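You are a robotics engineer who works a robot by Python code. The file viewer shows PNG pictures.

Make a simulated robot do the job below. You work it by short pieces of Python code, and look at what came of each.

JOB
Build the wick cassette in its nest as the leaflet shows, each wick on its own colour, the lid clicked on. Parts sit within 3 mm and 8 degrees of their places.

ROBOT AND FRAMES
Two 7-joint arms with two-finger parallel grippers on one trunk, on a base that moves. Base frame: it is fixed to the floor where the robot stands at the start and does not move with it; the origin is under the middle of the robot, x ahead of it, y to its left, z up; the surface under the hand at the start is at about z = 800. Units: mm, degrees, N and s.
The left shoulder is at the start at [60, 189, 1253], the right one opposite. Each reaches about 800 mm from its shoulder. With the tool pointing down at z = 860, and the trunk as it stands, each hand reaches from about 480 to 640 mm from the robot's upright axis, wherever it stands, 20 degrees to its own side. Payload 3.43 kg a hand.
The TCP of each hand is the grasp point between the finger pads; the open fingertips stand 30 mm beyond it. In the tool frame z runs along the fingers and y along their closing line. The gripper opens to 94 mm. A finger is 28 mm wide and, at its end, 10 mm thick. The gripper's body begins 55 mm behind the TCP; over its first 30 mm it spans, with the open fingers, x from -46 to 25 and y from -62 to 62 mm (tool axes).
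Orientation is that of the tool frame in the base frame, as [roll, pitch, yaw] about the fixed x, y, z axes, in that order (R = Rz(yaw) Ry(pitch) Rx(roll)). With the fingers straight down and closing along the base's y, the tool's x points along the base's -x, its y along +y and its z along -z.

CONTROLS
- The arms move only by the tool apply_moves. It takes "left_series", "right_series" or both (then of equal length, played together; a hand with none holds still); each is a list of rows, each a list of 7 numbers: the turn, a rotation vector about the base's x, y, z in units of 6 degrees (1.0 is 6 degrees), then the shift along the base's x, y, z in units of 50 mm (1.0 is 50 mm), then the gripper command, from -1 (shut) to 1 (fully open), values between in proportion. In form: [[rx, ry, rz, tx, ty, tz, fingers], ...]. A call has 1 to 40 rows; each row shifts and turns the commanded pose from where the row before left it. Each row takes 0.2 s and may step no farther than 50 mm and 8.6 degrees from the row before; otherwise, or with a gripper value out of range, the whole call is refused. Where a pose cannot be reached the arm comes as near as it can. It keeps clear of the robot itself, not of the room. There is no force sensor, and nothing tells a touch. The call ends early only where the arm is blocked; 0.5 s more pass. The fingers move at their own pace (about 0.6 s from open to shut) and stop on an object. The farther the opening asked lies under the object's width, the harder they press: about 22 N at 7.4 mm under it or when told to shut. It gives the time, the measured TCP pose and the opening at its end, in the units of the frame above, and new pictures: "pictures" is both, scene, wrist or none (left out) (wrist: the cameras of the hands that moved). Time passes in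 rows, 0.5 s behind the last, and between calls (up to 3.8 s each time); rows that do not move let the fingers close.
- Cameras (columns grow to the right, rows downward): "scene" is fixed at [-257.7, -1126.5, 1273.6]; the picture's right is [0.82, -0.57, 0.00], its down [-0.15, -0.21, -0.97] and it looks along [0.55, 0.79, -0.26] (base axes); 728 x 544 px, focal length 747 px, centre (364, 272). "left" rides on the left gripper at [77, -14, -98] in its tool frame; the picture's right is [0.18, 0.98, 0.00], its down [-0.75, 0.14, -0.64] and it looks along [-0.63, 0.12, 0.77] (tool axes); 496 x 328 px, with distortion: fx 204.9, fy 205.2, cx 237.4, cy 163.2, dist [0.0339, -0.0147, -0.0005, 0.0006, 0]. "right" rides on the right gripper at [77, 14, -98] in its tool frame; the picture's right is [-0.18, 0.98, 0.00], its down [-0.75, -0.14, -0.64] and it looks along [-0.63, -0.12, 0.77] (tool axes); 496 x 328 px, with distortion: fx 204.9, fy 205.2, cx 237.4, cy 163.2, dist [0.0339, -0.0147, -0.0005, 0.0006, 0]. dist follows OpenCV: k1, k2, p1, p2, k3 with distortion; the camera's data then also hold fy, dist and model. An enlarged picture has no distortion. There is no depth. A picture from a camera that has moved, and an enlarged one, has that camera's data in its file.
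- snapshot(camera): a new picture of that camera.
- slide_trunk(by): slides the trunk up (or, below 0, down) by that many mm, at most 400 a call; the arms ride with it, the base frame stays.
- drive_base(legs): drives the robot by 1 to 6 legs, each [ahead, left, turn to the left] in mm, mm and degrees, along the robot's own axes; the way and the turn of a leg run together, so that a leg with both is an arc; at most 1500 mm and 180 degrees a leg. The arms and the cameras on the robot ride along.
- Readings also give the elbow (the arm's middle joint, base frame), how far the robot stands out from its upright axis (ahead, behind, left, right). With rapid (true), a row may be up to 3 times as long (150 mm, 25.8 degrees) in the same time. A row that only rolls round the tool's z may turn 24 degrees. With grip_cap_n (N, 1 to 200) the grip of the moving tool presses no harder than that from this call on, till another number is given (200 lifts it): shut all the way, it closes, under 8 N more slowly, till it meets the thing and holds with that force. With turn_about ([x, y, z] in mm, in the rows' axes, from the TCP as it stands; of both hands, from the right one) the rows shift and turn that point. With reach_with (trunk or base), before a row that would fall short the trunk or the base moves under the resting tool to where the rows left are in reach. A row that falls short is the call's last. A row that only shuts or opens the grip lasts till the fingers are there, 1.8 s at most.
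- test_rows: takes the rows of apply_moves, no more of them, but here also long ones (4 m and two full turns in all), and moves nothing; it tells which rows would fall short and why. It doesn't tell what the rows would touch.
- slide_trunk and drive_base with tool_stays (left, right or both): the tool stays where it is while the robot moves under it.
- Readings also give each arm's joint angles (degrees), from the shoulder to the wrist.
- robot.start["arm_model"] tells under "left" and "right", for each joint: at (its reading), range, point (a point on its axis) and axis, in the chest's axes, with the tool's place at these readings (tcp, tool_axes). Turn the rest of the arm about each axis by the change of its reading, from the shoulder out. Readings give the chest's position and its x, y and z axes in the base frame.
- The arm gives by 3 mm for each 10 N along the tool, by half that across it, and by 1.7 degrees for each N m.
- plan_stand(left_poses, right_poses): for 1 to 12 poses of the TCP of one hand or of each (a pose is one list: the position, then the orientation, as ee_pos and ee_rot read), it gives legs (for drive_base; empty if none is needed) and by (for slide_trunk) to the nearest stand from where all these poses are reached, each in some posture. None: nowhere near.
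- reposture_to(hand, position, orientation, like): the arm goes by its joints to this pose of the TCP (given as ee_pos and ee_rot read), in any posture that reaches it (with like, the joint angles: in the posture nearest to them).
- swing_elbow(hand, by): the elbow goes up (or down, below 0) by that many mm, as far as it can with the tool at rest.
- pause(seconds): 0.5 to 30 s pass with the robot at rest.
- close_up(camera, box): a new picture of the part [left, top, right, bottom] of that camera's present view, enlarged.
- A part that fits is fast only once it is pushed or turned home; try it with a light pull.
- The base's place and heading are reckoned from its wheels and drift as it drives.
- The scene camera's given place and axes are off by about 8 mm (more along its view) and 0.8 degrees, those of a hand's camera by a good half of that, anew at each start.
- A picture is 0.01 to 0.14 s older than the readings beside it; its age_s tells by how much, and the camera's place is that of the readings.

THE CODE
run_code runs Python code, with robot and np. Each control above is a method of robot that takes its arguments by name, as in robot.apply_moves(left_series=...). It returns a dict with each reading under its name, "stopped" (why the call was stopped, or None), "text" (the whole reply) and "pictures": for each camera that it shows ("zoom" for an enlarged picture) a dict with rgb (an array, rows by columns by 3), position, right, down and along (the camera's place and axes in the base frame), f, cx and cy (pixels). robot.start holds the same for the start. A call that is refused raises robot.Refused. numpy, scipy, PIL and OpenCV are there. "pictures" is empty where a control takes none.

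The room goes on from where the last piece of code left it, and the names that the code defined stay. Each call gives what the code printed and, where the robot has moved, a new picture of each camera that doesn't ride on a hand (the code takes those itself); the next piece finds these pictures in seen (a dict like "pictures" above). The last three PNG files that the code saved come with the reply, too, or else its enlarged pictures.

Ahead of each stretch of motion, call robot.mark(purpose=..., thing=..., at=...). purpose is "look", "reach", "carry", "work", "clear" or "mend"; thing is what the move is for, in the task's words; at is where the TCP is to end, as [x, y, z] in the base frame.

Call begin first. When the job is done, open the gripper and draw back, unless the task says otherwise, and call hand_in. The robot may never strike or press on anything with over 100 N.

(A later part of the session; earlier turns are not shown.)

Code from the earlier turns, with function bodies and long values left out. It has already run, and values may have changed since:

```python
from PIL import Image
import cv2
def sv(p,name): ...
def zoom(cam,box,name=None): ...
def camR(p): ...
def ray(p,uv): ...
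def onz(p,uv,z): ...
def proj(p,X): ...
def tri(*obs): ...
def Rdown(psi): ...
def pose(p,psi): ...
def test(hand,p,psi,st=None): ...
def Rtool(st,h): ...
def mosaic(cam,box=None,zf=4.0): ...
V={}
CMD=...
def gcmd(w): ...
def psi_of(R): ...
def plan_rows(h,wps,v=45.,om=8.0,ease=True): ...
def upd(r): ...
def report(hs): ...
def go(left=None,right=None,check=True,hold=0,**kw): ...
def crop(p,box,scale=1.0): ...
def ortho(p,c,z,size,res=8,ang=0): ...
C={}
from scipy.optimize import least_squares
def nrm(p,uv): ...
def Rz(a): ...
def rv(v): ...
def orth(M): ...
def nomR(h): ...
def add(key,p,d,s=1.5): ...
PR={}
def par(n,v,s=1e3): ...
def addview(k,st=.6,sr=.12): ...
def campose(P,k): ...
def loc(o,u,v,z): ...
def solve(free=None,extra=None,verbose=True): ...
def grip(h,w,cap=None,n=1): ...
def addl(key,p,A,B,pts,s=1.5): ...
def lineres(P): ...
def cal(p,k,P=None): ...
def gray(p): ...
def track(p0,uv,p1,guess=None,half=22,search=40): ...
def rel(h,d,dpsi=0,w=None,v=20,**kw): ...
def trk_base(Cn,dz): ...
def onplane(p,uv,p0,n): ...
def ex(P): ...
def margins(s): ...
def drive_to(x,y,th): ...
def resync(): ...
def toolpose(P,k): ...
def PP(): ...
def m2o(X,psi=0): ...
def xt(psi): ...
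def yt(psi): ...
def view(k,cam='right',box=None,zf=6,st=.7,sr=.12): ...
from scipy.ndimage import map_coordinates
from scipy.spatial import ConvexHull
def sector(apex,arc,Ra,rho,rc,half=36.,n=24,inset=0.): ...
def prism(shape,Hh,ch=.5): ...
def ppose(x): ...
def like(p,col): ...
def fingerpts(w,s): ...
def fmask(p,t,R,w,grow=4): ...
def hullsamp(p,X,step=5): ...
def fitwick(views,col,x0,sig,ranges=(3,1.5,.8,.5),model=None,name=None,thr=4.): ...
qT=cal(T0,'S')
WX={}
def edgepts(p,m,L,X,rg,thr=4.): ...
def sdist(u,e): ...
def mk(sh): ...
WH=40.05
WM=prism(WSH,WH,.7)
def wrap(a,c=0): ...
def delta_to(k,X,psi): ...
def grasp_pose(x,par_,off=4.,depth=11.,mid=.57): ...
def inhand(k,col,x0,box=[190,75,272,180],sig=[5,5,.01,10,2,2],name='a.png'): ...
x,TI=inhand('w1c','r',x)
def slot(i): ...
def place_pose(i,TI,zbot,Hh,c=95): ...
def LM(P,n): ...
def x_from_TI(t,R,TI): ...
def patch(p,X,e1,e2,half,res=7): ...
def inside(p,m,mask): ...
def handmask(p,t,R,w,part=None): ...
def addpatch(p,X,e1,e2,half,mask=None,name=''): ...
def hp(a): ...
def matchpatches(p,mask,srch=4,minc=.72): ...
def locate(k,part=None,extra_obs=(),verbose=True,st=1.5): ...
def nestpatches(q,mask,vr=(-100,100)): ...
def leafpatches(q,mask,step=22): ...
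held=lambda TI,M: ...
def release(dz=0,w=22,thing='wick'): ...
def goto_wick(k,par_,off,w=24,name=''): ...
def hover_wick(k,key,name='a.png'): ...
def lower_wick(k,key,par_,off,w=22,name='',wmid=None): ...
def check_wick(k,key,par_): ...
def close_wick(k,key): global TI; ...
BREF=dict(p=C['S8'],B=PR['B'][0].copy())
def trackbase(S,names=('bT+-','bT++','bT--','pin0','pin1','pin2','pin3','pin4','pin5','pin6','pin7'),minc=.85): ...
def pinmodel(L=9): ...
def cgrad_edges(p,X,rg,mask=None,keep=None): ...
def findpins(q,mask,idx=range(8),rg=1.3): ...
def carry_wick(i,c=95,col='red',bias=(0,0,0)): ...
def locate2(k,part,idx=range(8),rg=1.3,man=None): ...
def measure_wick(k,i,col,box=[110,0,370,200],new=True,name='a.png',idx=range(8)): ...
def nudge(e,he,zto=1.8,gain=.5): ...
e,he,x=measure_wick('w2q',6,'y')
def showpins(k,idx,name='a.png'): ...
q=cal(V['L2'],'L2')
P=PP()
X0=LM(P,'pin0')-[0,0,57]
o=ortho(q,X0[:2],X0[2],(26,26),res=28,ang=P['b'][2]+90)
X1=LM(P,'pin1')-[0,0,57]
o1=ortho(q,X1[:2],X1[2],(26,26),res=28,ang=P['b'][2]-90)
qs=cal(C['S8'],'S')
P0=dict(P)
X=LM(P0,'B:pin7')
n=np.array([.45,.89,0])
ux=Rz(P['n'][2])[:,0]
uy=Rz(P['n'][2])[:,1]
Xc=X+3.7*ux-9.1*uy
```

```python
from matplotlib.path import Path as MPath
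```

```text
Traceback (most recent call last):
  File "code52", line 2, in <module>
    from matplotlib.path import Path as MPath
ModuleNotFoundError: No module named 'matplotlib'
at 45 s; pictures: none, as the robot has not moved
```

```python
COL='rygppgyr';PLACED={7:0.};SLV={}
PED=np.array([(7.5,1.25),(-3.95,9.4),(-6.6,0),(-3.95,-9.4),(7.5,-1.25)])
def ring(o,z): return np.c_[o,np.full(len(o),z)]
circ=lambda r_,n=20:np.c_[r_*np.cos(np.linspace(0,2*np.pi,n,endpoint=False)),r_*np.sin(np.linspace(0,2*np.pi,n,endpoint=False))]
PEDM=np.vstack([ring(PED*.9,-56.35),ring(PED,-57.),ring(PED,-62.4)])
def objs(P):
    """name, frame ('B' moves with the base), points in that frame, likeness, sigma, occluder data"""
    O=[];top=P['pin'][1]
    for i in range(8):
        o=np.array([(i-3.5)*P['pin'][0],0,top]);A=Rz(90+180*(i%2))
        if i in PLACED: O.append(('wick%d'%i,o+[0,0,WH-56.35]+WM@(A@Rz(PLACED[i])).T,COL[i],.4))
        else:
            O.append(('ped%d'%i,o+PEDM@A.T,COL[i],.15))
            O.append(('shaft%d'%i,o+np.vstack([ring(circ(1.85),-56.35),ring(circ(1.85),-19),ring(circ(1.5),-18.5)]),'w',.15))
        O.append(('tip%d'%i,o+np.vstack([ring(circ(1.4),-18.5 if i not in PLACED else -16),ring(circ(1.4),-.3),ring(circ(.7),.7)]),'t' if i in PLACED else None,.15))
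    return O
def Bw(B,X): return B[:3]+X@Rz(B[3]).T
def occluded(cam,Xs,Xo):
    """rays from the points Xs to the camera that pass through the upright prism Xo"""
    eq=ConvexHull(Xo[:,:2]).equations;z0,z1=Xo[:,2].min(),Xo[:,2].max();d=(cam-Xs)/(cam[2]-Xs[:,2:3])
    zs=np.linspace(z0,z1,max(4,int((z1-z0)/1.5)));pp=Xs[:,None,:2]+d[:,None,:2]*(zs[None,:,None]-Xs[:,None,2:3])
    ins=((pp@eq[:,:2].T+eq[:,2]).max(-1)<.5)&(zs[None]>Xs[:,2:3]+.2);return ins.any(1)
def likeness(p,c):
    if c in 'rygp': return like(p,c)
    im=cv2.GaussianBlur(p['rgb'].astype(np.float32),(0,0),.8);r,g,b=im[...,0],im[...,1],im[...,2]
    if c=='w': return 2*np.minimum(r,g)-1.2*b-1.2*np.abs(r-g)
    if c=='t': return -(im.max(-1)-im.min(-1))
    if c=='n': return r
def edgeloc(k,part,name=None,zprior=None,usepatch=True,ranges=(3,1.5,.7,.45)):
    p=V[k];PR[k+'_t'][0]=np.zeros(3);PR[k+'_r'][0]=np.zeros(3);LK={};B0=PR['B'][0].copy();y=np.zeros(9)
    for it,rg in enumerate(ranges):
        P=PP();q=cal(p,k);t,R=toolpose(P,k);mask=handmask(q,t,R,p['w'],None if part is None else t+part@R.T);B=P['B'];OB=objs(P);D=[];Hh,Ww=mask.shape
        pl=np.array([loc(P['n'],u,v*P['pd'][2],P['z0'][0]+z) for u in P['pd'][:2] for v in(-1,1) for z in(.3,P['pd'][3]-.2)])
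        for nm,X,c,sg_ in OB+[('plate',pl,'n',.25)]:
            if c is None: continue
            Xw=Bw(B,X) if nm!='plate' else X
            if ((Xw-q['position'])@q['along']).min()<10: continue
            if c not in LK: LK[c]=likeness(p,c)
            sc=q['f']/np.linalg.norm(Xw.mean(0)-q['position']);a,b,f,n,u=hullsamp(q,Xw,sc*(.7 if nm!='plate' else 2.5))
            da=(Xw[a]-q['position'])@q['along'];db=(Xw[b]-q['position'])@q['along'];f=f/db/(f/db+(1-f)/da)
            Xs=Xw[a]*(1-f[:,None])+Xw[b]*f[:,None];cc=proj(q,Xs)
            ok=(cc[:,0]>12)&(cc[:,1]>14)&(cc[:,0]<Ww-12)&(cc[:,1]<Hh-12);ok&=map_coordinates(mask,[cc[:,1],cc[:,0]],order=0,mode='nearest')==0
            if nm=='plate': L_=(Xs-loc(P['n'],0,0,0))@Rz(P['n'][2]);ok&=~((np.abs(L_[:,0])<15)&(np.abs(L_[:,1])>90))
            if nm[:4]=='wick': ok&=Xs[:,2]>Xw[:,2].min()+2
            if nm[:3]=='tip': ok&=Xs[:,2]>Xw[:,2].min()+2
            if not ok.any(): continue
            for n2,X2,_,_ in OB:
                if n2!=nm and ok.any(): ok[ok]&=~occluded(q['position'],Xs[ok],Bw(B,X2))
            if not ok.any(): continue
            Xs,cc,n=Xs[ok],cc[ok],n[ok];rr=min(rg,1.6) if c in 'wt' else rg;ss=np.arange(-rr*sc-2,rr*sc+2.01,.5);pp=cc[:,None]+n[:,None]*ss[None,:,None]
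            v=map_coordinates(LK[c],[pp[...,1],pp[...,0]],order=1,mode='nearest');g=(v[:,:-4]-v[:,4:])/2;sm=ss[2:-2];j=g.argmax(1);gm=g.max(1)
            wv=np.clip(g-gm[:,None]*.6,0,None)*(np.abs(sm[None]-sm[j][:,None])<3);off=(wv*sm).sum(1)/np.maximum(wv.sum(1),1e-6);ok=(gm>4)&(j>0)&(j<len(sm)-1)
            if ok.any(): D.append((nm,Xs[ok] if nm=='plate' else (Xs[ok]-B[:3])@Rz(B[3]),(cc+n*off[:,None])[ok],n[ok],sc,sg_))
        O=matchpatches(q,mask,4 if it==0 else 2) if usepatch else []
        def res(y):
            Q=dict(P);Q[k+'_t']=y[:3];Q[k+'_r']=y[3:6];qq=cal(p,k,Q);Bn=B0+[y[6],y[7],0,y[8]];r=[]
            for nm,Xs,e,n,sc,sg_ in D: r.append(((proj(qq,Xs if nm=='plate' else Bw(Bn,Xs))-e)*n).sum(1)/sc/sg_/3)
            for X,uv,nm,c in O: cc=(X-qq['position'])@camR(qq);r.append((cc[:2]/cc[2]-uv)*cc[2]/.35)
            pri=[y[:3]/1.,y[3:6]/.12,[(y[6]*.89-y[7]*.45)/.15,(y[6]*.45+y[7]*.89)/.5,y[8]/.15]]
            if zprior is not None: pri.append([(toolpose(Q,k)[0][2]-zprior)/.4])
            return np.concatenate(r+pri)
        def loss(z):
            c2=max(.33,rg*.5)**2;n_=len(z)-9-(zprior is not None)-2*len(O);rho=np.vstack([z,np.ones_like(z),np.zeros_like(z)]);u_=1+z[:n_]/c2
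            rho[0,:n_]=c2*np.log(u_);rho[1,:n_]=1/u_;rho[2,:n_]=-1/c2/u_**2;return rho
        s=least_squares(res,y,loss=loss);y=s.x;PR[k+'_t'][0]=y[:3].copy();PR[k+'_r'][0]=y[3:6].copy();PR['B'][0]=B0+[y[6],y[7],0,y[8]]
    i0=0;rep=[]
    for nm,Xs,e,n,sc,sg_ in D: r=s.fun[i0:i0+len(e)]*3*sg_;i0+=len(e);rep.append('%s:%d/%.2f'%(nm,len(e),np.median(np.abs(r))))
    print('edgeloc',y,'patches',len(O),' '.join(rep))
    q=cal(p,k);im=q['rgb'].copy()
    for nm,Xs,e,n,sc,sg_ in D:
        for u in proj(q,Xs if nm=='plate' else Bw(PR['B'][0],Xs)): cv2.circle(im,tuple(int(round(a)) for a in u),1,(0,255,255),-1)
    return q,im
def measure_wick(k,i,col,box=[110,0,370,200],new=True,name='a.png'):
    if new: view(k,box=box,zf=6);C[k+'S']=mosaic('scene',[205,275,326,365],6)
    trackbase(C[k+'S'],minc=.75)
    q,im=edgeloc(k,held(TI,WM));t,R=toolpose(PP(),k);qs=cal(C[k+'S'],'S');w=V[k]['w']
    x,_=fitwick([(q,fmask(q,t,R,w,2))],col,x_from_TI(t,R,TI),[3,3,.01,5,1,1],model=WM);x1=x.copy()
    x,ims=fitwick([(q,fmask(q,t,R,w,2)),(qs,fmask(qs,t,R,w,5))],col,x,[3,3,3,.01,.01,.01],model=WM,ranges=(3,3,2,1.5,.8,.5))
    u=proj(q,slot(i)[0]);x0,y0=int(u[0]-260),max(0,int(u[1]-520))
    Image.fromarray(np.hstack(ims+[im[y0:y0+520,x0:x0+520]])).save(name)
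    tw,Rw=ppose(x);b=tw-WH*Rw[:,2];e=b-slot(i)[0];he=wrap(x[3]-slot(i)[1])
    print('BOTTOM-PIN',e,'heading err %.2f'%he,'tilt',x[4:],'top in tool',R.T@(tw-t),'was',TI[0]);return e,he,x
e,he,x=measure_wick('w2p',6,'y',new=False,name='a.png')
e,he,x=measure_wick('w2q',6,'y',new=False,name='b.png')
```

```text
base shift [-0.05  0.5   0.    0.12] n 10 med px 0.32
edgeloc [-0.11  0.31 -0.37 -0.   -0.1   0.1   0.2   0.14 -0.16] patches 3 ped2:37/0.04 shaft2:8/0.19 ped3:88/0.07 shaft3:28/0.03 ped4:73/0.07 shaft4:36/0.05 ped5:39/0.08 shaft5:41/0.07 ped6:38/0.15 shaft6:42/0.09 wick7:7/0.36 plate:103/0.11
fit [303.89 -96.87 925.1    4.72   0.15   0.23] n [50] median err 0.01 mean -0.00
fit [303.82 -96.02 926.59   4.72   0.15   0.23] n [49, 74] median err 0.11 mean 0.08
BOTTOM-PIN [ 1.22 -2.72  3.88] heading err -0.21 tilt [0.15 0.23] top in tool [-2.21 -0.61 17.87] was [-3.06 -0.74 19.37]
base shift [-0.04  0.5   0.    0.15] n 9 med px 0.43
edgeloc [-0.55 -1.18 -0.77 -0.04 -0.09  0.13  0.21  0.14 -0.19] patches 4 ped2:52/0.08 shaft2:23/0.07 ped3:87/0.11 shaft3:29/0.03 ped4:64/0.07 shaft4:37/0.07 ped5:40/0.08 shaft5:41/0.08 ped6:35/0.15 shaft6:44/0.09 plate:103/0.11
fit [302.82 -93.04 923.62   4.4   -0.02   0.38] n [50] median err 0.02 mean -0.00
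fit [302.94 -92.43 924.86   4.4   -0.02   0.38] n [50, 74] median err 0.05 mean 0.04
BOTTOM-PIN [0.23 0.76 2.15] heading err -0.52 tilt [-0.02  0.38] top in tool [-2.46 -0.37 18.13] was [-3.06 -0.74 19.37]
at 45 s; pictures: a.png, b.png
```

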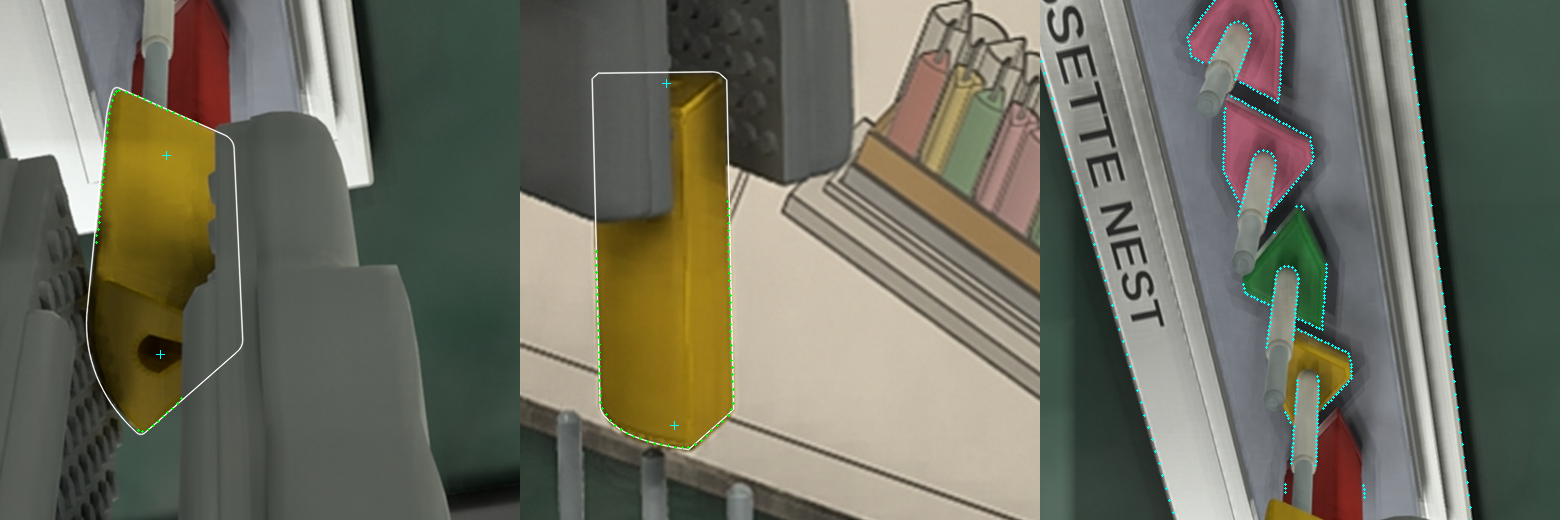

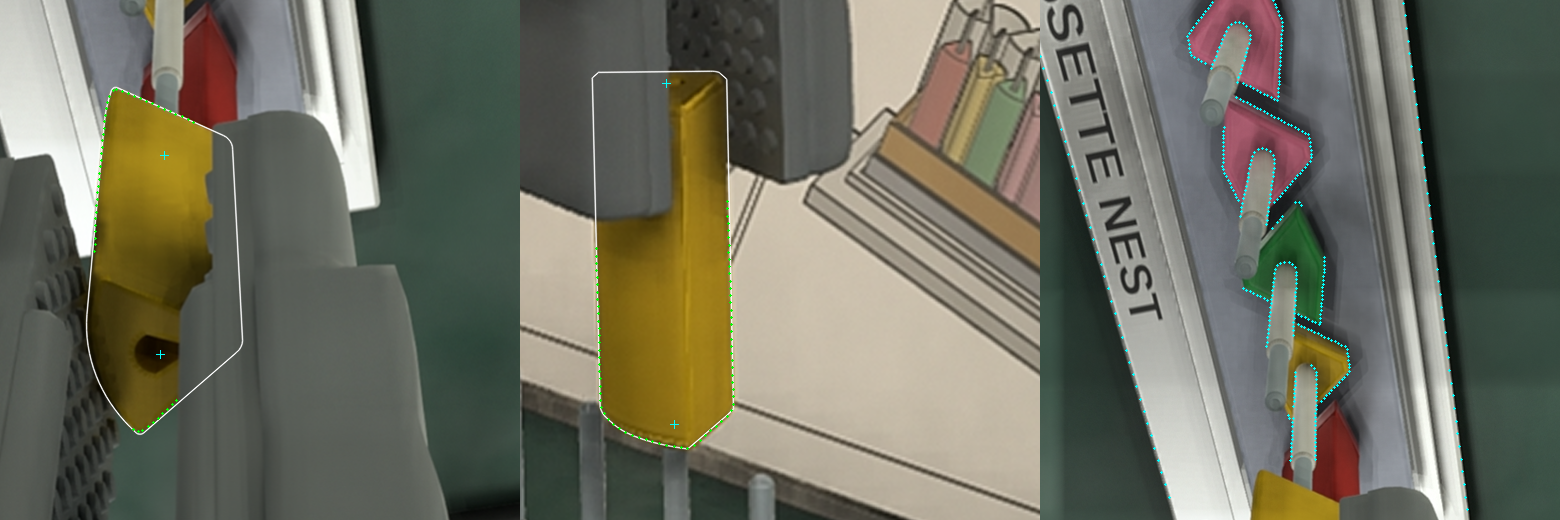

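```python
def insert_wick(e,he,gap=.5,name='b.png',gain=1.):
    c=CMD['right'];d=np.r_[-e[:2]*gain,0];p=c['p']+d;ps=c['psi']-(he if abs(he)>.7 else 0);z=e[2]
    go(right=[(p-[0,0,.3],ps,0,max(.5,np.linalg.norm(d))),(p-[0,0,z+4],ps,0,3.2),(p-[0,0,z+15],ps,0,7),(p-[0,0,z+22],ps,0,4.5),(p-[0,0,z+50],ps,0,11),(p-[0,0,z+56.35-gap],ps,0,5)],ease=False)
    S=mosaic('scene',[205,275,326,365],6);sv(crop(S,[150,150,728,544],2.2),name)
    z=zoom('right',[190,75,272,170],'c.png')
insert_wick(e,he)
```

```text
right cmd [303.51 -89.67 886.01] -85.36 meas-cmd [ 1.19 -2.93 -1.21] rot [ 0.02 -0.2   0.06] w 13.4 j [-38.6, 49.5, 49.7, 100.5, 0.8, -19.9, 149.9]
t 47.0 stopped None chest [76.3, -144.2, 1313.6] out [347.0, 263.0, 295.0, 280.0]
at 47 s; pictures: scene, b.png, c.png
```

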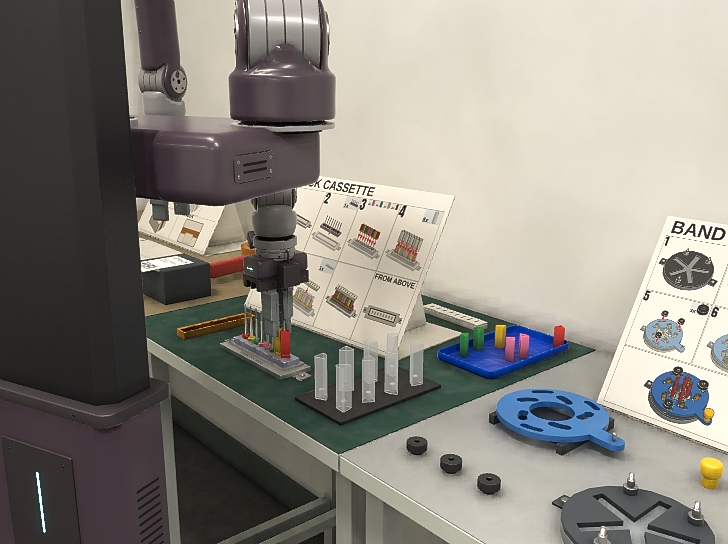

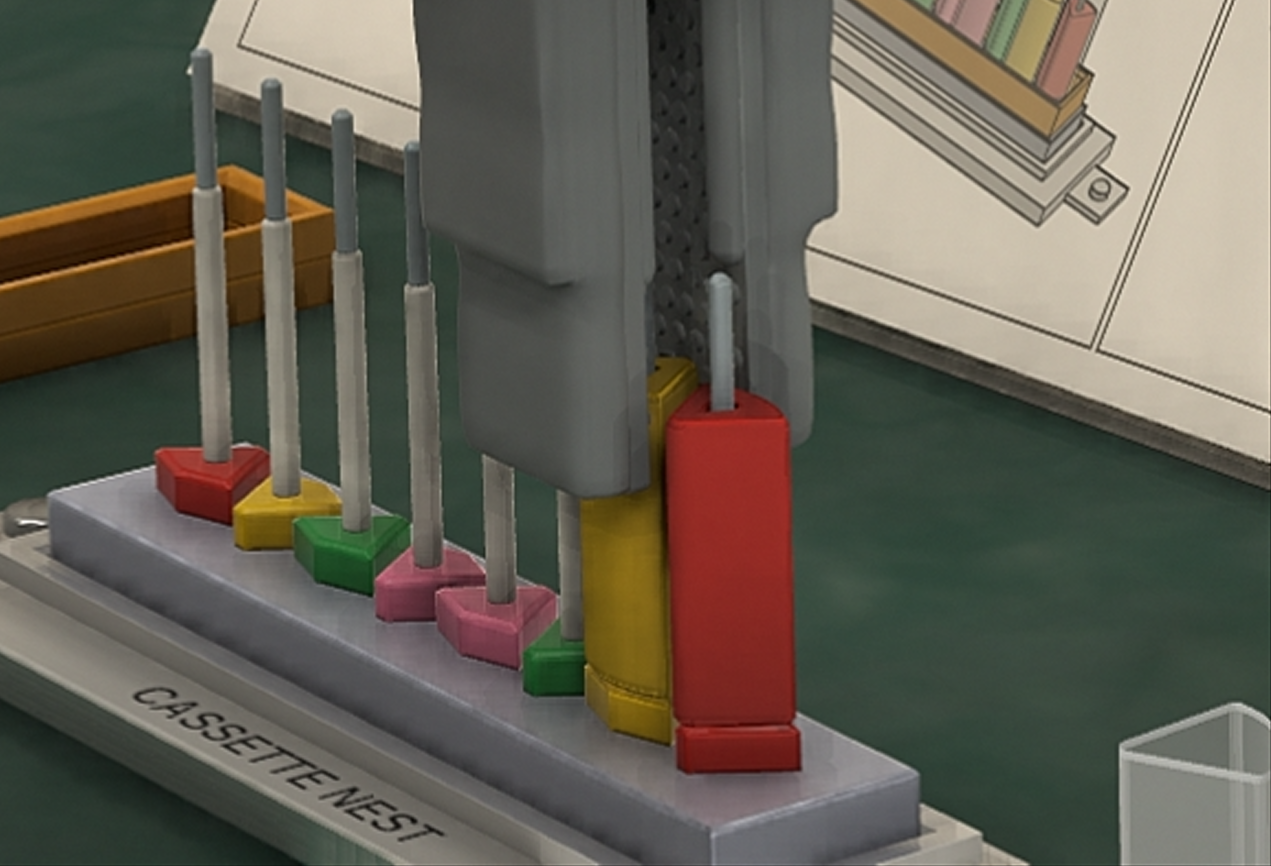

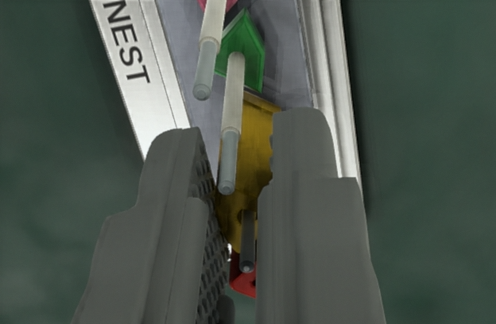

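```python
PLACED[6]=0.
for k in ('g1','g2','p1','p2'):
    WX[k],_=fitwick([(qT,None),(cal(V['R1'],'R1'),None)],k[0],WX[k],[3,3,.01,15,.01,.01],model=WM,ranges=(2,1.5,.8))
def goto_wick(k,par_,off,w=24,name=''):
    X,ps=grasp_pose(WX[k],par_,off);X[2]=893;X,ps=m2o(X,wrap(ps,70));p0=CMD['right']['p'].copy();a0=CMD['right']['psi'];f=lambda s:a0+(ps-a0)*s;w0=CMD['right']['w']
    robot.mark(purpose='reach',thing=name+' wick',at=list(map(float,X-[0,0,28])))
    wp=[(p0+[0,0,36],a0,w0,25),(np.r_[p0[:2]+[30,-25],940],f(.08),w),((465,-258,945),f(.55),w)]
    if X[0]>640: wp+=[((X[0]-70,min(X[1],-258),935),f(.9),w)]
    wp+=[(X+[-8,-4,22],ps,w),(X,ps,w,15)]
    return go(right=wp,om=8.4)
release(0,22,'yellow wick on its pin')
r=goto_wick('g2',1,4,name='green')
x=hover_wick('g2','w3h')
S=mosaic('scene',[205,275,326,365],6);sv(crop(S,[150,150,728,544],2.2),'b.png')
```

```text
fit [ 574.44 -245.55  844.85  125.5     0.      0.  ] n [127, 50] median err 0.05 mean 0.02
fit [ 615.47 -236.98  844.85 -138.96   -0.      0.  ] n [130, 50] median err 0.05 mean -0.01
fit [ 625.55 -304.47  844.85    3.64    0.      0.  ] n [131, 51] median err 0.08 mean -0.05
fit [ 651.79 -305.95  844.85 -166.65   -0.      0.  ] n [128, 41] median err 0.04 mean -0.02
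right cmd [303.51 -89.67 886.01] -85.36 meas-cmd [ 0.99 -2.93 -1.41] rot [-0.08 -0.21  0.06] w 22.4 j [-38.6, 49.6, 49.7, 100.4, 0.8, -19.8, 149.9]
t 47.6 stopped None chest [76.3, -144.2, 1313.6] out [347.0, 263.0, 295.0, 280.0]
right cmd [ 613.81 -236.96  892.99] 130.87 meas-cmd [ 2.79 -1.54 -0.89] rot [-0.13  0.15 -0.07] w 24.0 j [19.9, 63.4, 24.9, 77.1, -0.2, 14.6, -123.8]
t 54.6 stopped None chest [77.1, -145.2, 1308.5] out [493.0, 263.0, 294.0, 430.0]
fit [ 617.48 -236.51  844.85 -138.86    0.     -0.  ] n [127] median err 0.06 mean 0.02
in tool [ 1.5  -1.97 47.18]
at 55 s; pictures: scene, a.png, b.png
```

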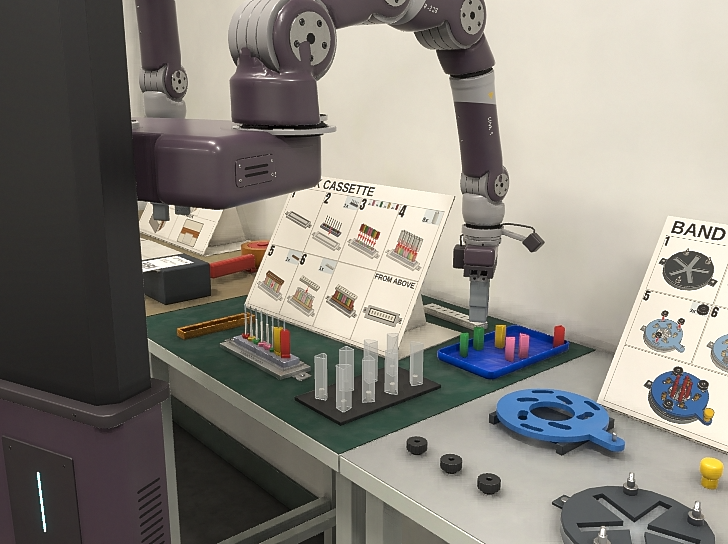

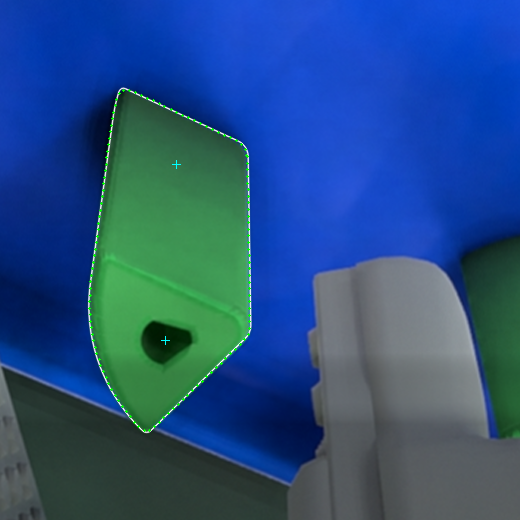

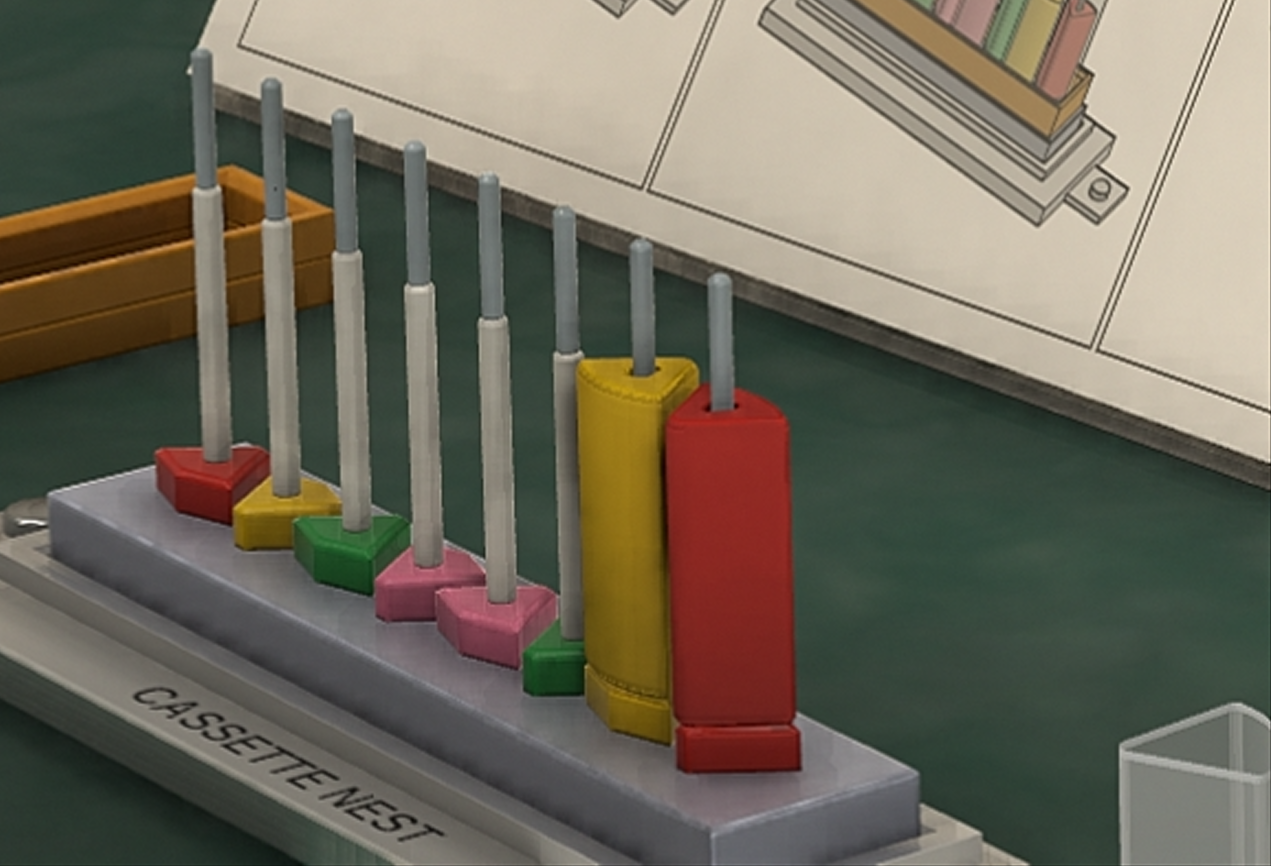

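```python
e=lower_wick('g2','w3',1,4,name='green')
if abs(e[1])<1.1:
    close_wick('g2','w3')
    if abs(TI[0][1]+.57)<.6:
        r=carry_wick(5,95,'green',bias=np.array([-.3,2,-1]))
        e,he,x=measure_wick('w3p',5,'g',name='c.png')
```

```text
right cmd [ 613.1  -234.28  864.8 ] 131.05 meas-cmd [ 2.7  -3.52 -1.6 ] rot [-0.12  0.29 -0.25] w 21.9 j [19.6, 68.8, 24.4, 72.8, -0.2, 14.1, -123.5]
t 55.8 stopped None chest [77.0, -145.2, 1308.5] out [494.0, 263.0, 294.0, 428.0]
fit [ 617.26 -237.24  844.85 -139.16    0.     -0.  ] n [127] median err 0.06 mean 0.06
MID IN TOOL [ 4.17 -0.19 18.48] yaw -0.13
right cmd [ 613.1  -234.28  864.8 ] 131.05 meas-cmd [ 2.   -2.02 -1.1 ] rot [-0.05  0.36 -0.15] w 13.6 j [19.6, 69.0, 24.2, 72.5, -0.1, 14.6, -123.5]
t 56.7 stopped None chest [77.0, -145.2, 1308.5] out [495.0, 263.0, 294.0, 429.0]
fit [ 616.85 -237.08  844.85 -139.36   -0.03    0.27] n [61] median err 0.01 mean -0.01
top in tool [ 4.16 -0.53 18.79] bottom [ 4.19 -0.59 58.84] heading-psi 89.57241636482058
right cmd [301.56 -71.82 944.49] 95.19 meas-cmd [ 1.74 -1.68 -0.89] rot [-0.1  -0.01  0.21] w 13.5 j [-40.7, 40.1, 43.9, 110.3, 0.1, -14.2, -28.1]
t 60.5 stopped None chest [77.1, -144.1, 1315.6] out [332.0, 263.0, 295.0, 280.0]
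base shift [-0.04  0.38  0.    0.06] n 8 med px 0.32
edgeloc [ 0.26  1.08 -0.63  0.04  0.06  0.09  0.17 -0.   -0.18] patches 7 ped3:1/0.00 ped4:47/0.15 shaft4:13/0.02 ped5:28/0.20 shaft5:24/0.13 wick6:62/0.15 tip6:14/0.04 wick7:88/0.35 tip7:19/0.04 plate:137/0.22
fit [ 302.01  -75.35  924.02 -174.51    0.14   -0.02] n [60] median err 0.03 mean 0.01
fit [ 301.82  -75.48  924.65 -174.51    0.14   -0.02] n [60, 75] median err 0.08 mean 0.01
BOTTOM-PIN [0.92 1.08 1.95] heading err 0.64 tilt [ 0.14 -0.02] top in tool [ 4.33 -0.25 18.16] was [ 4.16 -0.53 18.79]
at 61 s; pictures: scene, a.png, b.png, c.png
```

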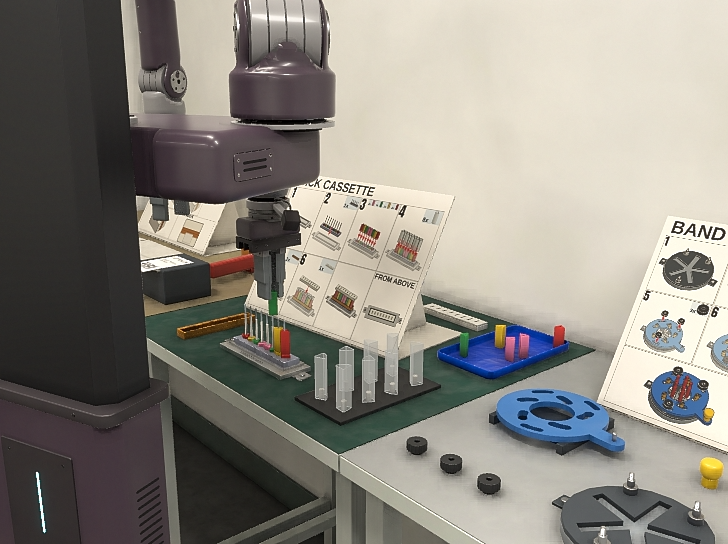

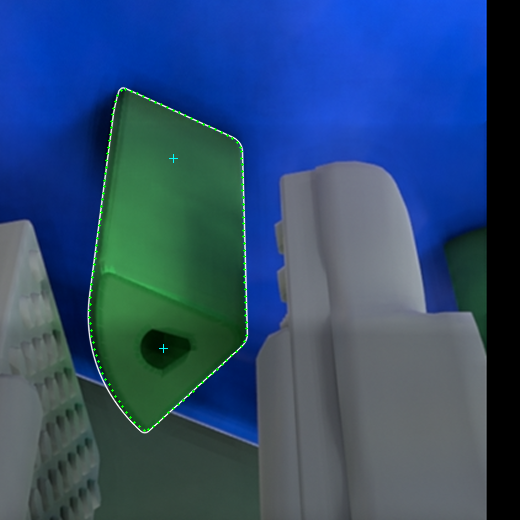

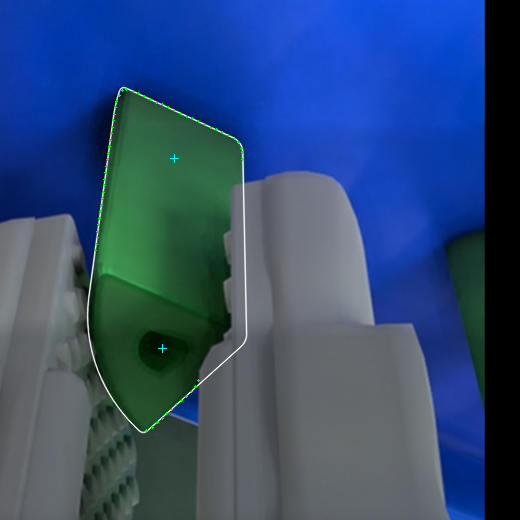

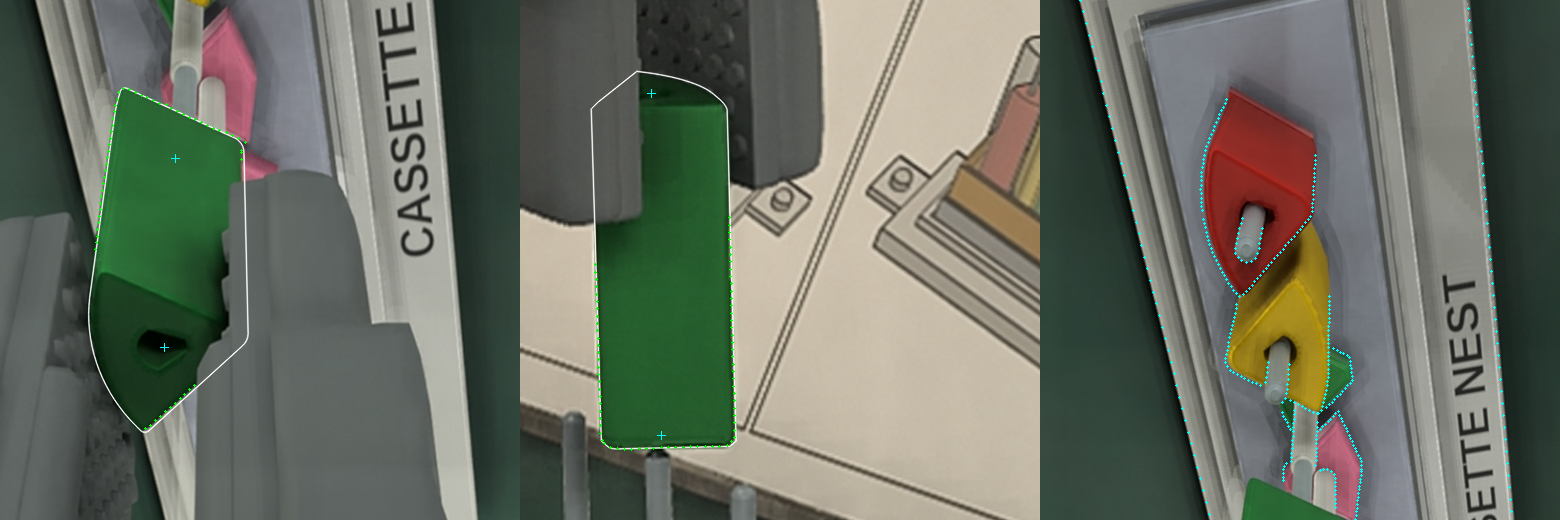

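```python
insert_wick(e,he,gain=1.1)
```

```text
right cmd [300.55 -73.01 886.69] 95.19 meas-cmd [ 0.45 -1.79 -0.89] rot [-0.21  0.08  0.21] w 13.5 j [-40.9, 51.6, 45.7, 100.3, 0.1, -17.4, -27.8]
t 62.9 stopped None chest [77.1, -144.0, 1315.6] out [343.0, 263.0, 295.0, 280.0]
at 63 s; pictures: scene, b.png, c.png
```

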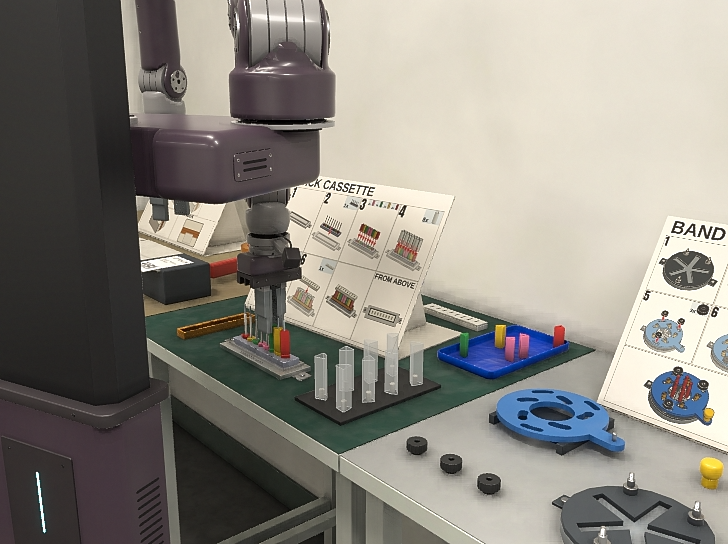

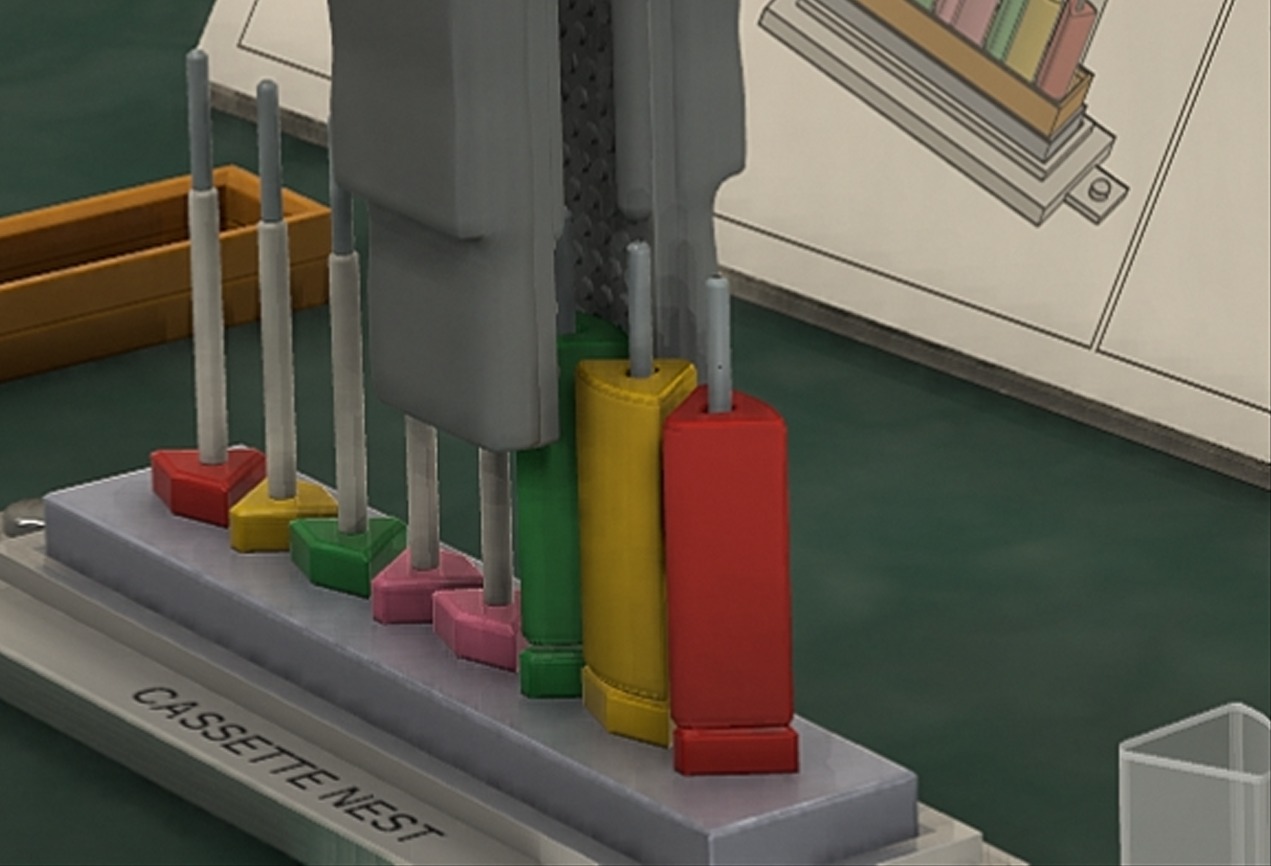

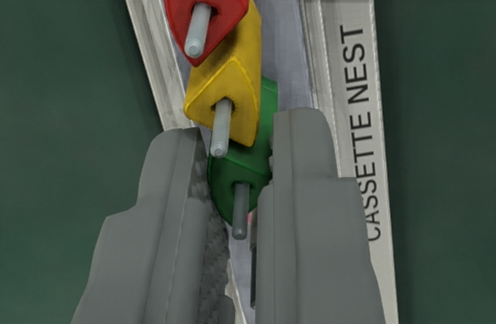

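```python
def planeview(p,o,e1,e2,a,b,res=20):
    u=np.arange(a[0],a[1],1/res);v=np.arange(b[0],b[1],1/res);m=proj(p,o+u[None,:,None]*e1+v[:,None,None]*e2).astype(np.float32)
    im=cv2.remap(p['rgb'],m[...,0],m[...,1],cv2.INTER_CUBIC)
    for x in range(int(np.ceil(a[0])),int(a[1])+1):
        for y in range(int(np.ceil(b[0])),int(b[1])+1):
            if x%2==0 and y%2==0: cv2.circle(im,(int((x-a[0])*res),int((y-b[0])*res)),2 if x%10==0 and y%10==0 else 1,(255,255,0),-1)
    return im
q=cal(V['w1h'],'w1h');t,R=toolpose(PP(),'w1h');w=V['w1h']['w']
im1=planeview(q,t+R@[12.5,w/2,30],R[:,1],R[:,2],(-4,20),(-30,4))
q=cal(V['R1'],'R1');t,R=toolpose(PP(),'R1');qs=cal(C['Sg'],'S')
im2=planeview(qs,t+R@[12.5,-47,30],-R[:,1],R[:,2],(-6,20),(-30,4))
Image.fromarray(np.hstack([im1,im2])).save('a.png')
```

```text
at 63 s; pictures: a.png
```

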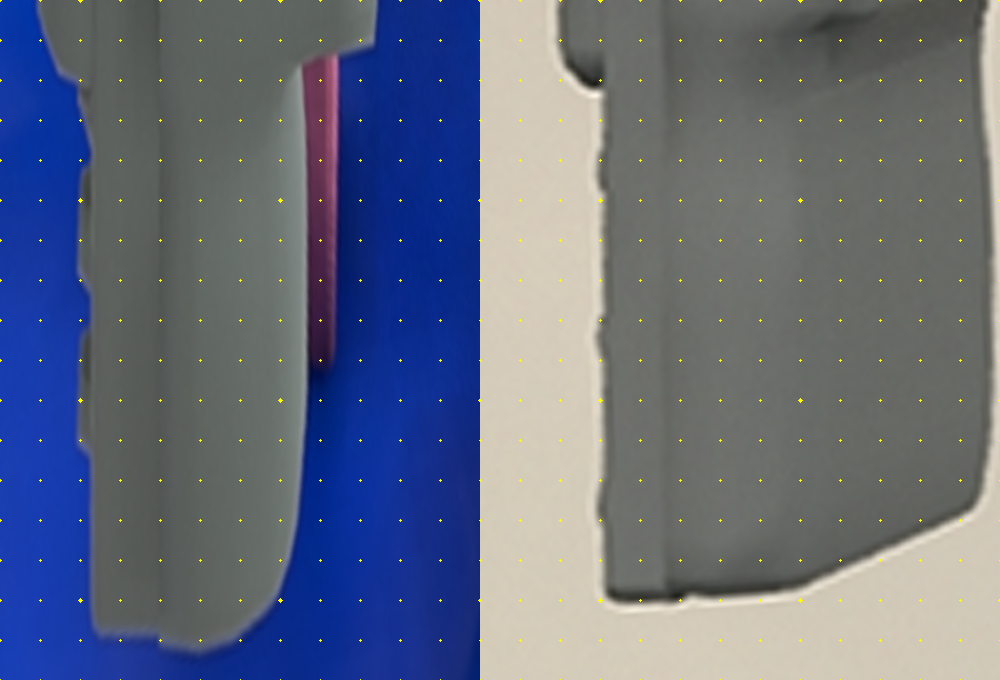

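```python
PLACED[5]=0.
SKEW=0.
def grasp_pose(x,par_,off=4.,depth=11.,mid=.57):
    ps=x[3]-90*par_+SKEW
    return np.array(x[:3])+(mid if SKEW==0 else .45)*Rz(x[3]+SKEW)[:,0]-off*xt(ps)+[0,0,30-depth],ps
release(-.5,22,'green wick on its pin')
SKEW=10.
r=goto_wick('p1',-1,8.8,w=17,name='pink')
x=hover_wick('p1','w4h')
q=view('w4i',box=[160,60,325,170],zf=6);t,R=toolpose(PP(),'w4h');q=cal(V['w4i'],'w4h')
x2,_=fitwick([(q,fmask(q,t,R,V['w4h']['w']))],'p',WX['p2']+np.r_[x[:2]-[625.55,-304.47],0,0,0,0],[2,2,.01,3,.01,.01],model=WM,ranges=(1.5,.8,.5),name='b.png');print('p2 rel',x2[:2]-x[:2])
sv(q,'c.png')
```

```text
right cmd [300.55 -73.01 886.19] 95.19 meas-cmd [ 0.35 -1.59 -0.89] rot [-0.31  0.07 -0.19] w 22.3 j [-40.9, 51.7, 45.7, 100.1, 0.1, -17.3, -27.3]
t 63.6 stopped None chest [77.0, -144.0, 1315.6] out [343.0, 263.0, 295.0, 280.0]
right cmd [ 625.13 -298.47  892.99] 103.48 meas-cmd [ 0.57 -2.03 -2.29] rot [ 0.1   0.02 -0.08] w 17.1 j [28.7, 65.8, 23.9, 74.6, 0.4, 15.8, -105.6]
t 67.5 stopped None chest [78.8, -146.3, 1315.6] out [474.0, 263.0, 294.0, 486.0]
fit [ 626.47 -304.91  844.85    3.7    -0.     -0.  ] n [122] median err 0.05 mean -0.05
in tool [ 6.51 -0.51 45.92]
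fit [ 652.79 -306.35  844.85 -166.9    -0.     -0.  ] n [131] median err 0.05 mean -0.04
p2 rel [26.32 -1.44]
at 68 s; pictures: scene, a.png, b.png, c.png
```

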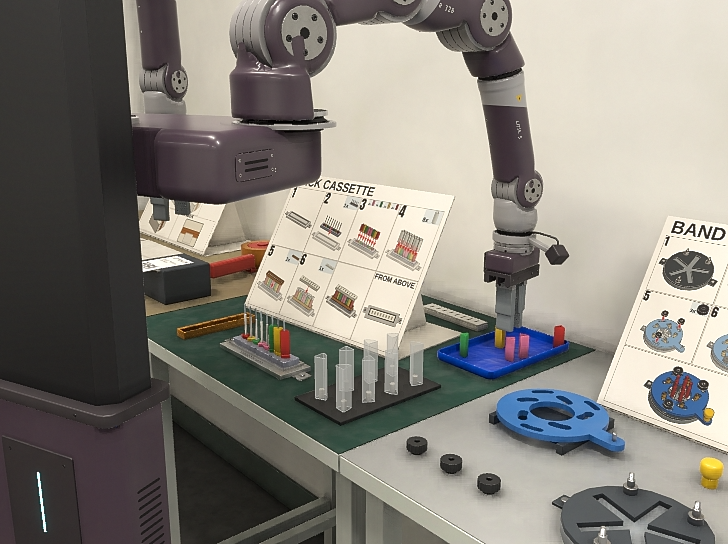

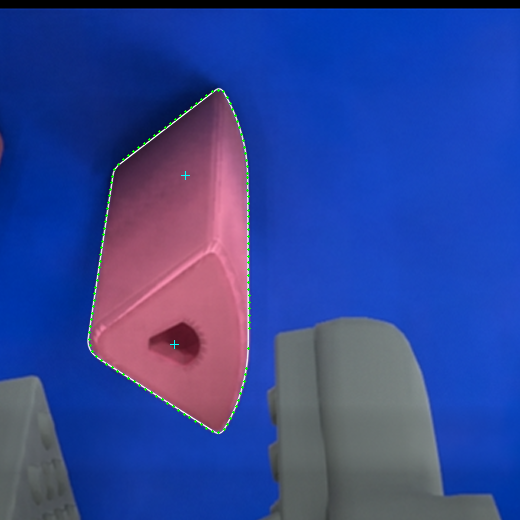

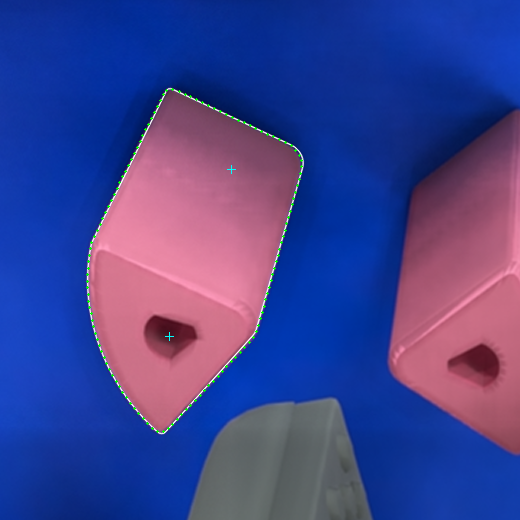

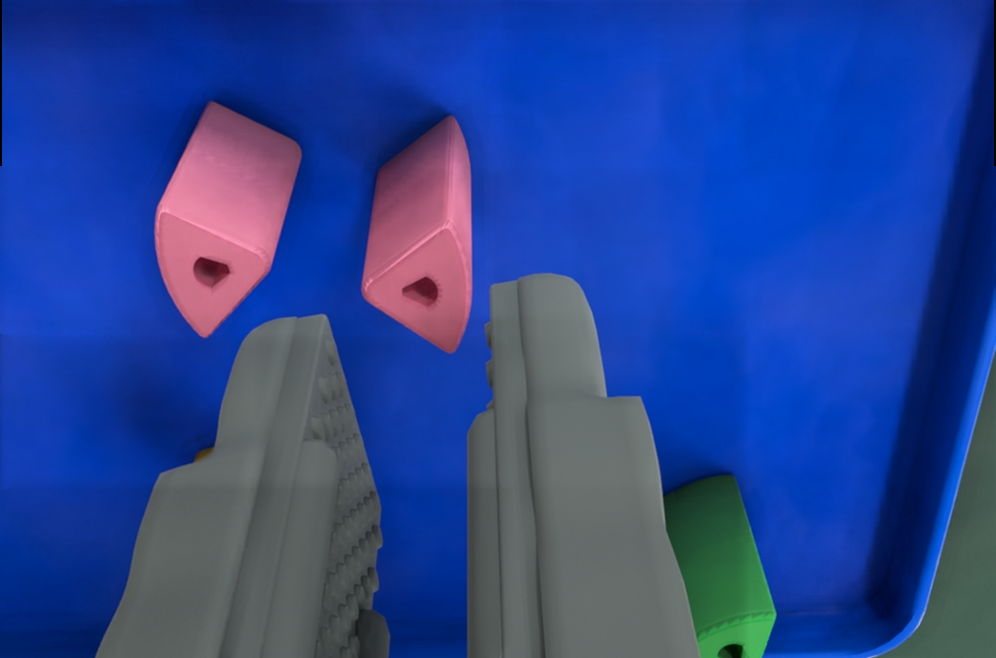

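```python
X,ps=grasp_pose(WX['p1'],-1,8.8,depth=-3);d,dp=delta_to('w4h',X,ps);c=CMD['right'];print(d,dp)
robot.mark(purpose='reach',thing='pink wick',at=list(map(float,c['p']+d-[0,0,13])))
r=go(right=[(c['p']+[d[0],d[1],-6],c['psi'],17,8),(c['p']+d,c['psi'],17,7)],ease=False)
def gapcheck(key):
    q=view(key,box=[160,60,325,170],zf=6);t,R=toolpose(PP(),key);m=fmask(q,t,R,V[key]['w'])
    x,i1=fitwick([(q,m)],'p',WX['p1'],[5,5,.01,5,.01,.01],model=WM);x2,i2=fitwick([(q,m)],'p',np.r_[x[:2]+[26.32,-1.44],844.85,-166.9,0,0],[2,2,.01,2,.01,.01],model=WM,ranges=(1.5,.8,.5))
    print('p1 in tool',R.T@(x[:3]-t),'p2 rel',x2[:2]-x[:2],x2[3],'w',V[key]['w']);sv(q,'a.png');WX['p1']=x
    return R.T@(x[:3]-t)
e=gapcheck('w4j')
```

```text
[  0.37   2.53 -12.93] 0.13974708640057543
right cmd [ 625.5  -295.94  880.06] 103.48 meas-cmd [ 2.   -1.26 -0.86] rot [ 0.1   0.02 -0.08] w 17.1 j [28.3, 68.1, 23.5, 72.6, 0.4, 15.8, -105.2]
t 68.4 stopped None chest [78.9, -146.3, 1315.6] out [477.0, 263.0, 294.0, 484.0]
fit [ 627.28 -304.68  844.85    3.58   -0.     -0.  ] n [104] median err 0.06 mean -0.04
fit [ 653.57 -306.07  844.85 -166.87   -0.     -0.  ] n [131] median err 0.05 mean -0.04
p1 in tool [ 9.57  1.34 34.21] p2 rel [26.29 -1.39] -166.8661226940322 w 17.1
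at 68 s; pictures: scene, a.png
```

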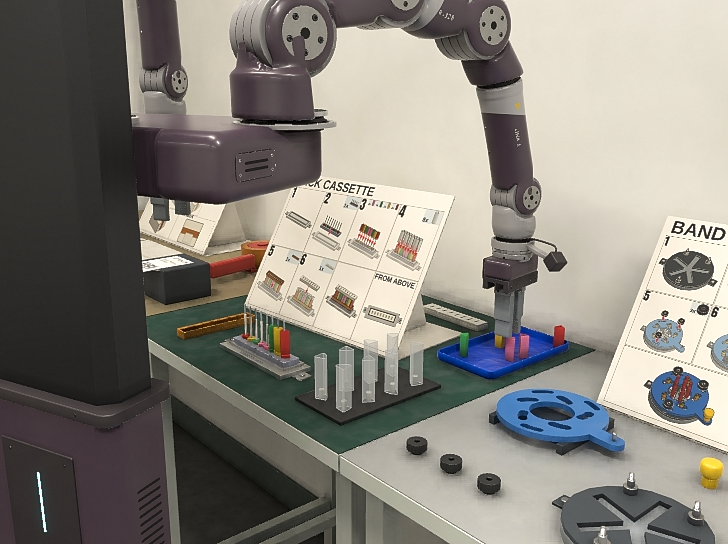

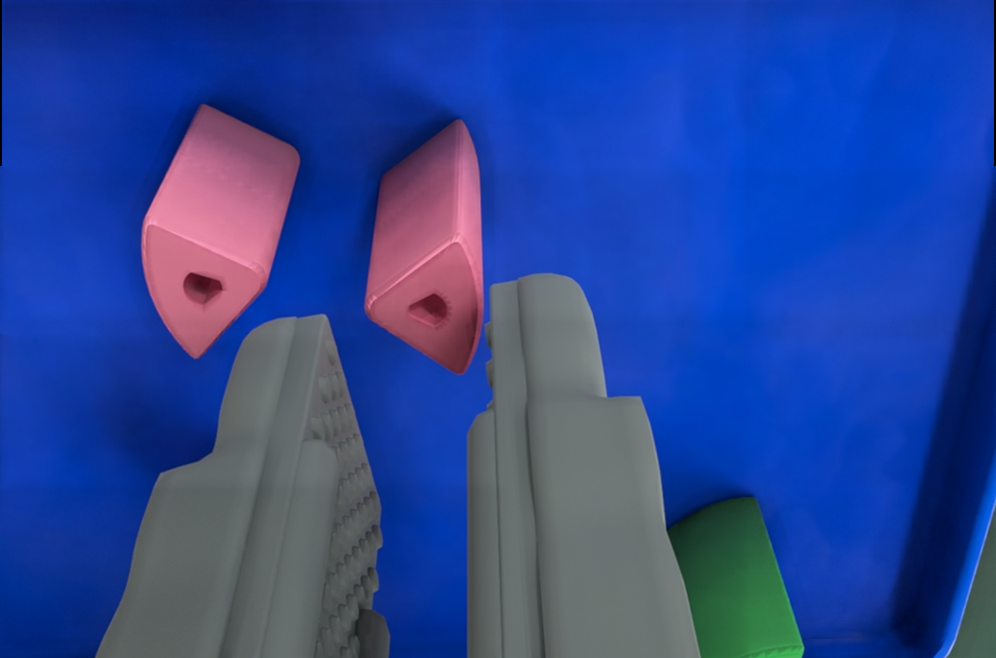

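```python
c=CMD['right'];d=1.0*yt(103.6)+1.0*xt(103.6)
r=go(right=[(c['p']+d-[0,0,1],c['psi'],17,2),(c['p']+d-[0,0,13.7],c['psi'],17,4.5)],ease=False)
e=gapcheck('w4k')
```

```text
right cmd [ 624.76 -297.15  866.36] 103.48 meas-cmd [ 1.04 -1.85 -0.56] rot [ 0.07  0.12 -0.08] w 17.1 j [28.4, 70.5, 23.4, 70.8, 0.4, 15.5, -105.3]
t 69.4 stopped None chest [78.9, -146.3, 1315.6] out [476.0, 263.0, 294.0, 484.0]
fit [ 626.58 -305.05  844.85    3.75   -0.     -0.  ] n [92] median err 0.03 mean 0.02
fit [ 652.65 -306.44  844.85 -166.34    0.     -0.  ] n [105] median err 0.04 mean 0.03
p1 in tool [ 9.18  0.2  21.05] p2 rel [26.07 -1.4 ] -166.33977819929848 w 17.1
at 69 s; pictures: scene, a.png
```

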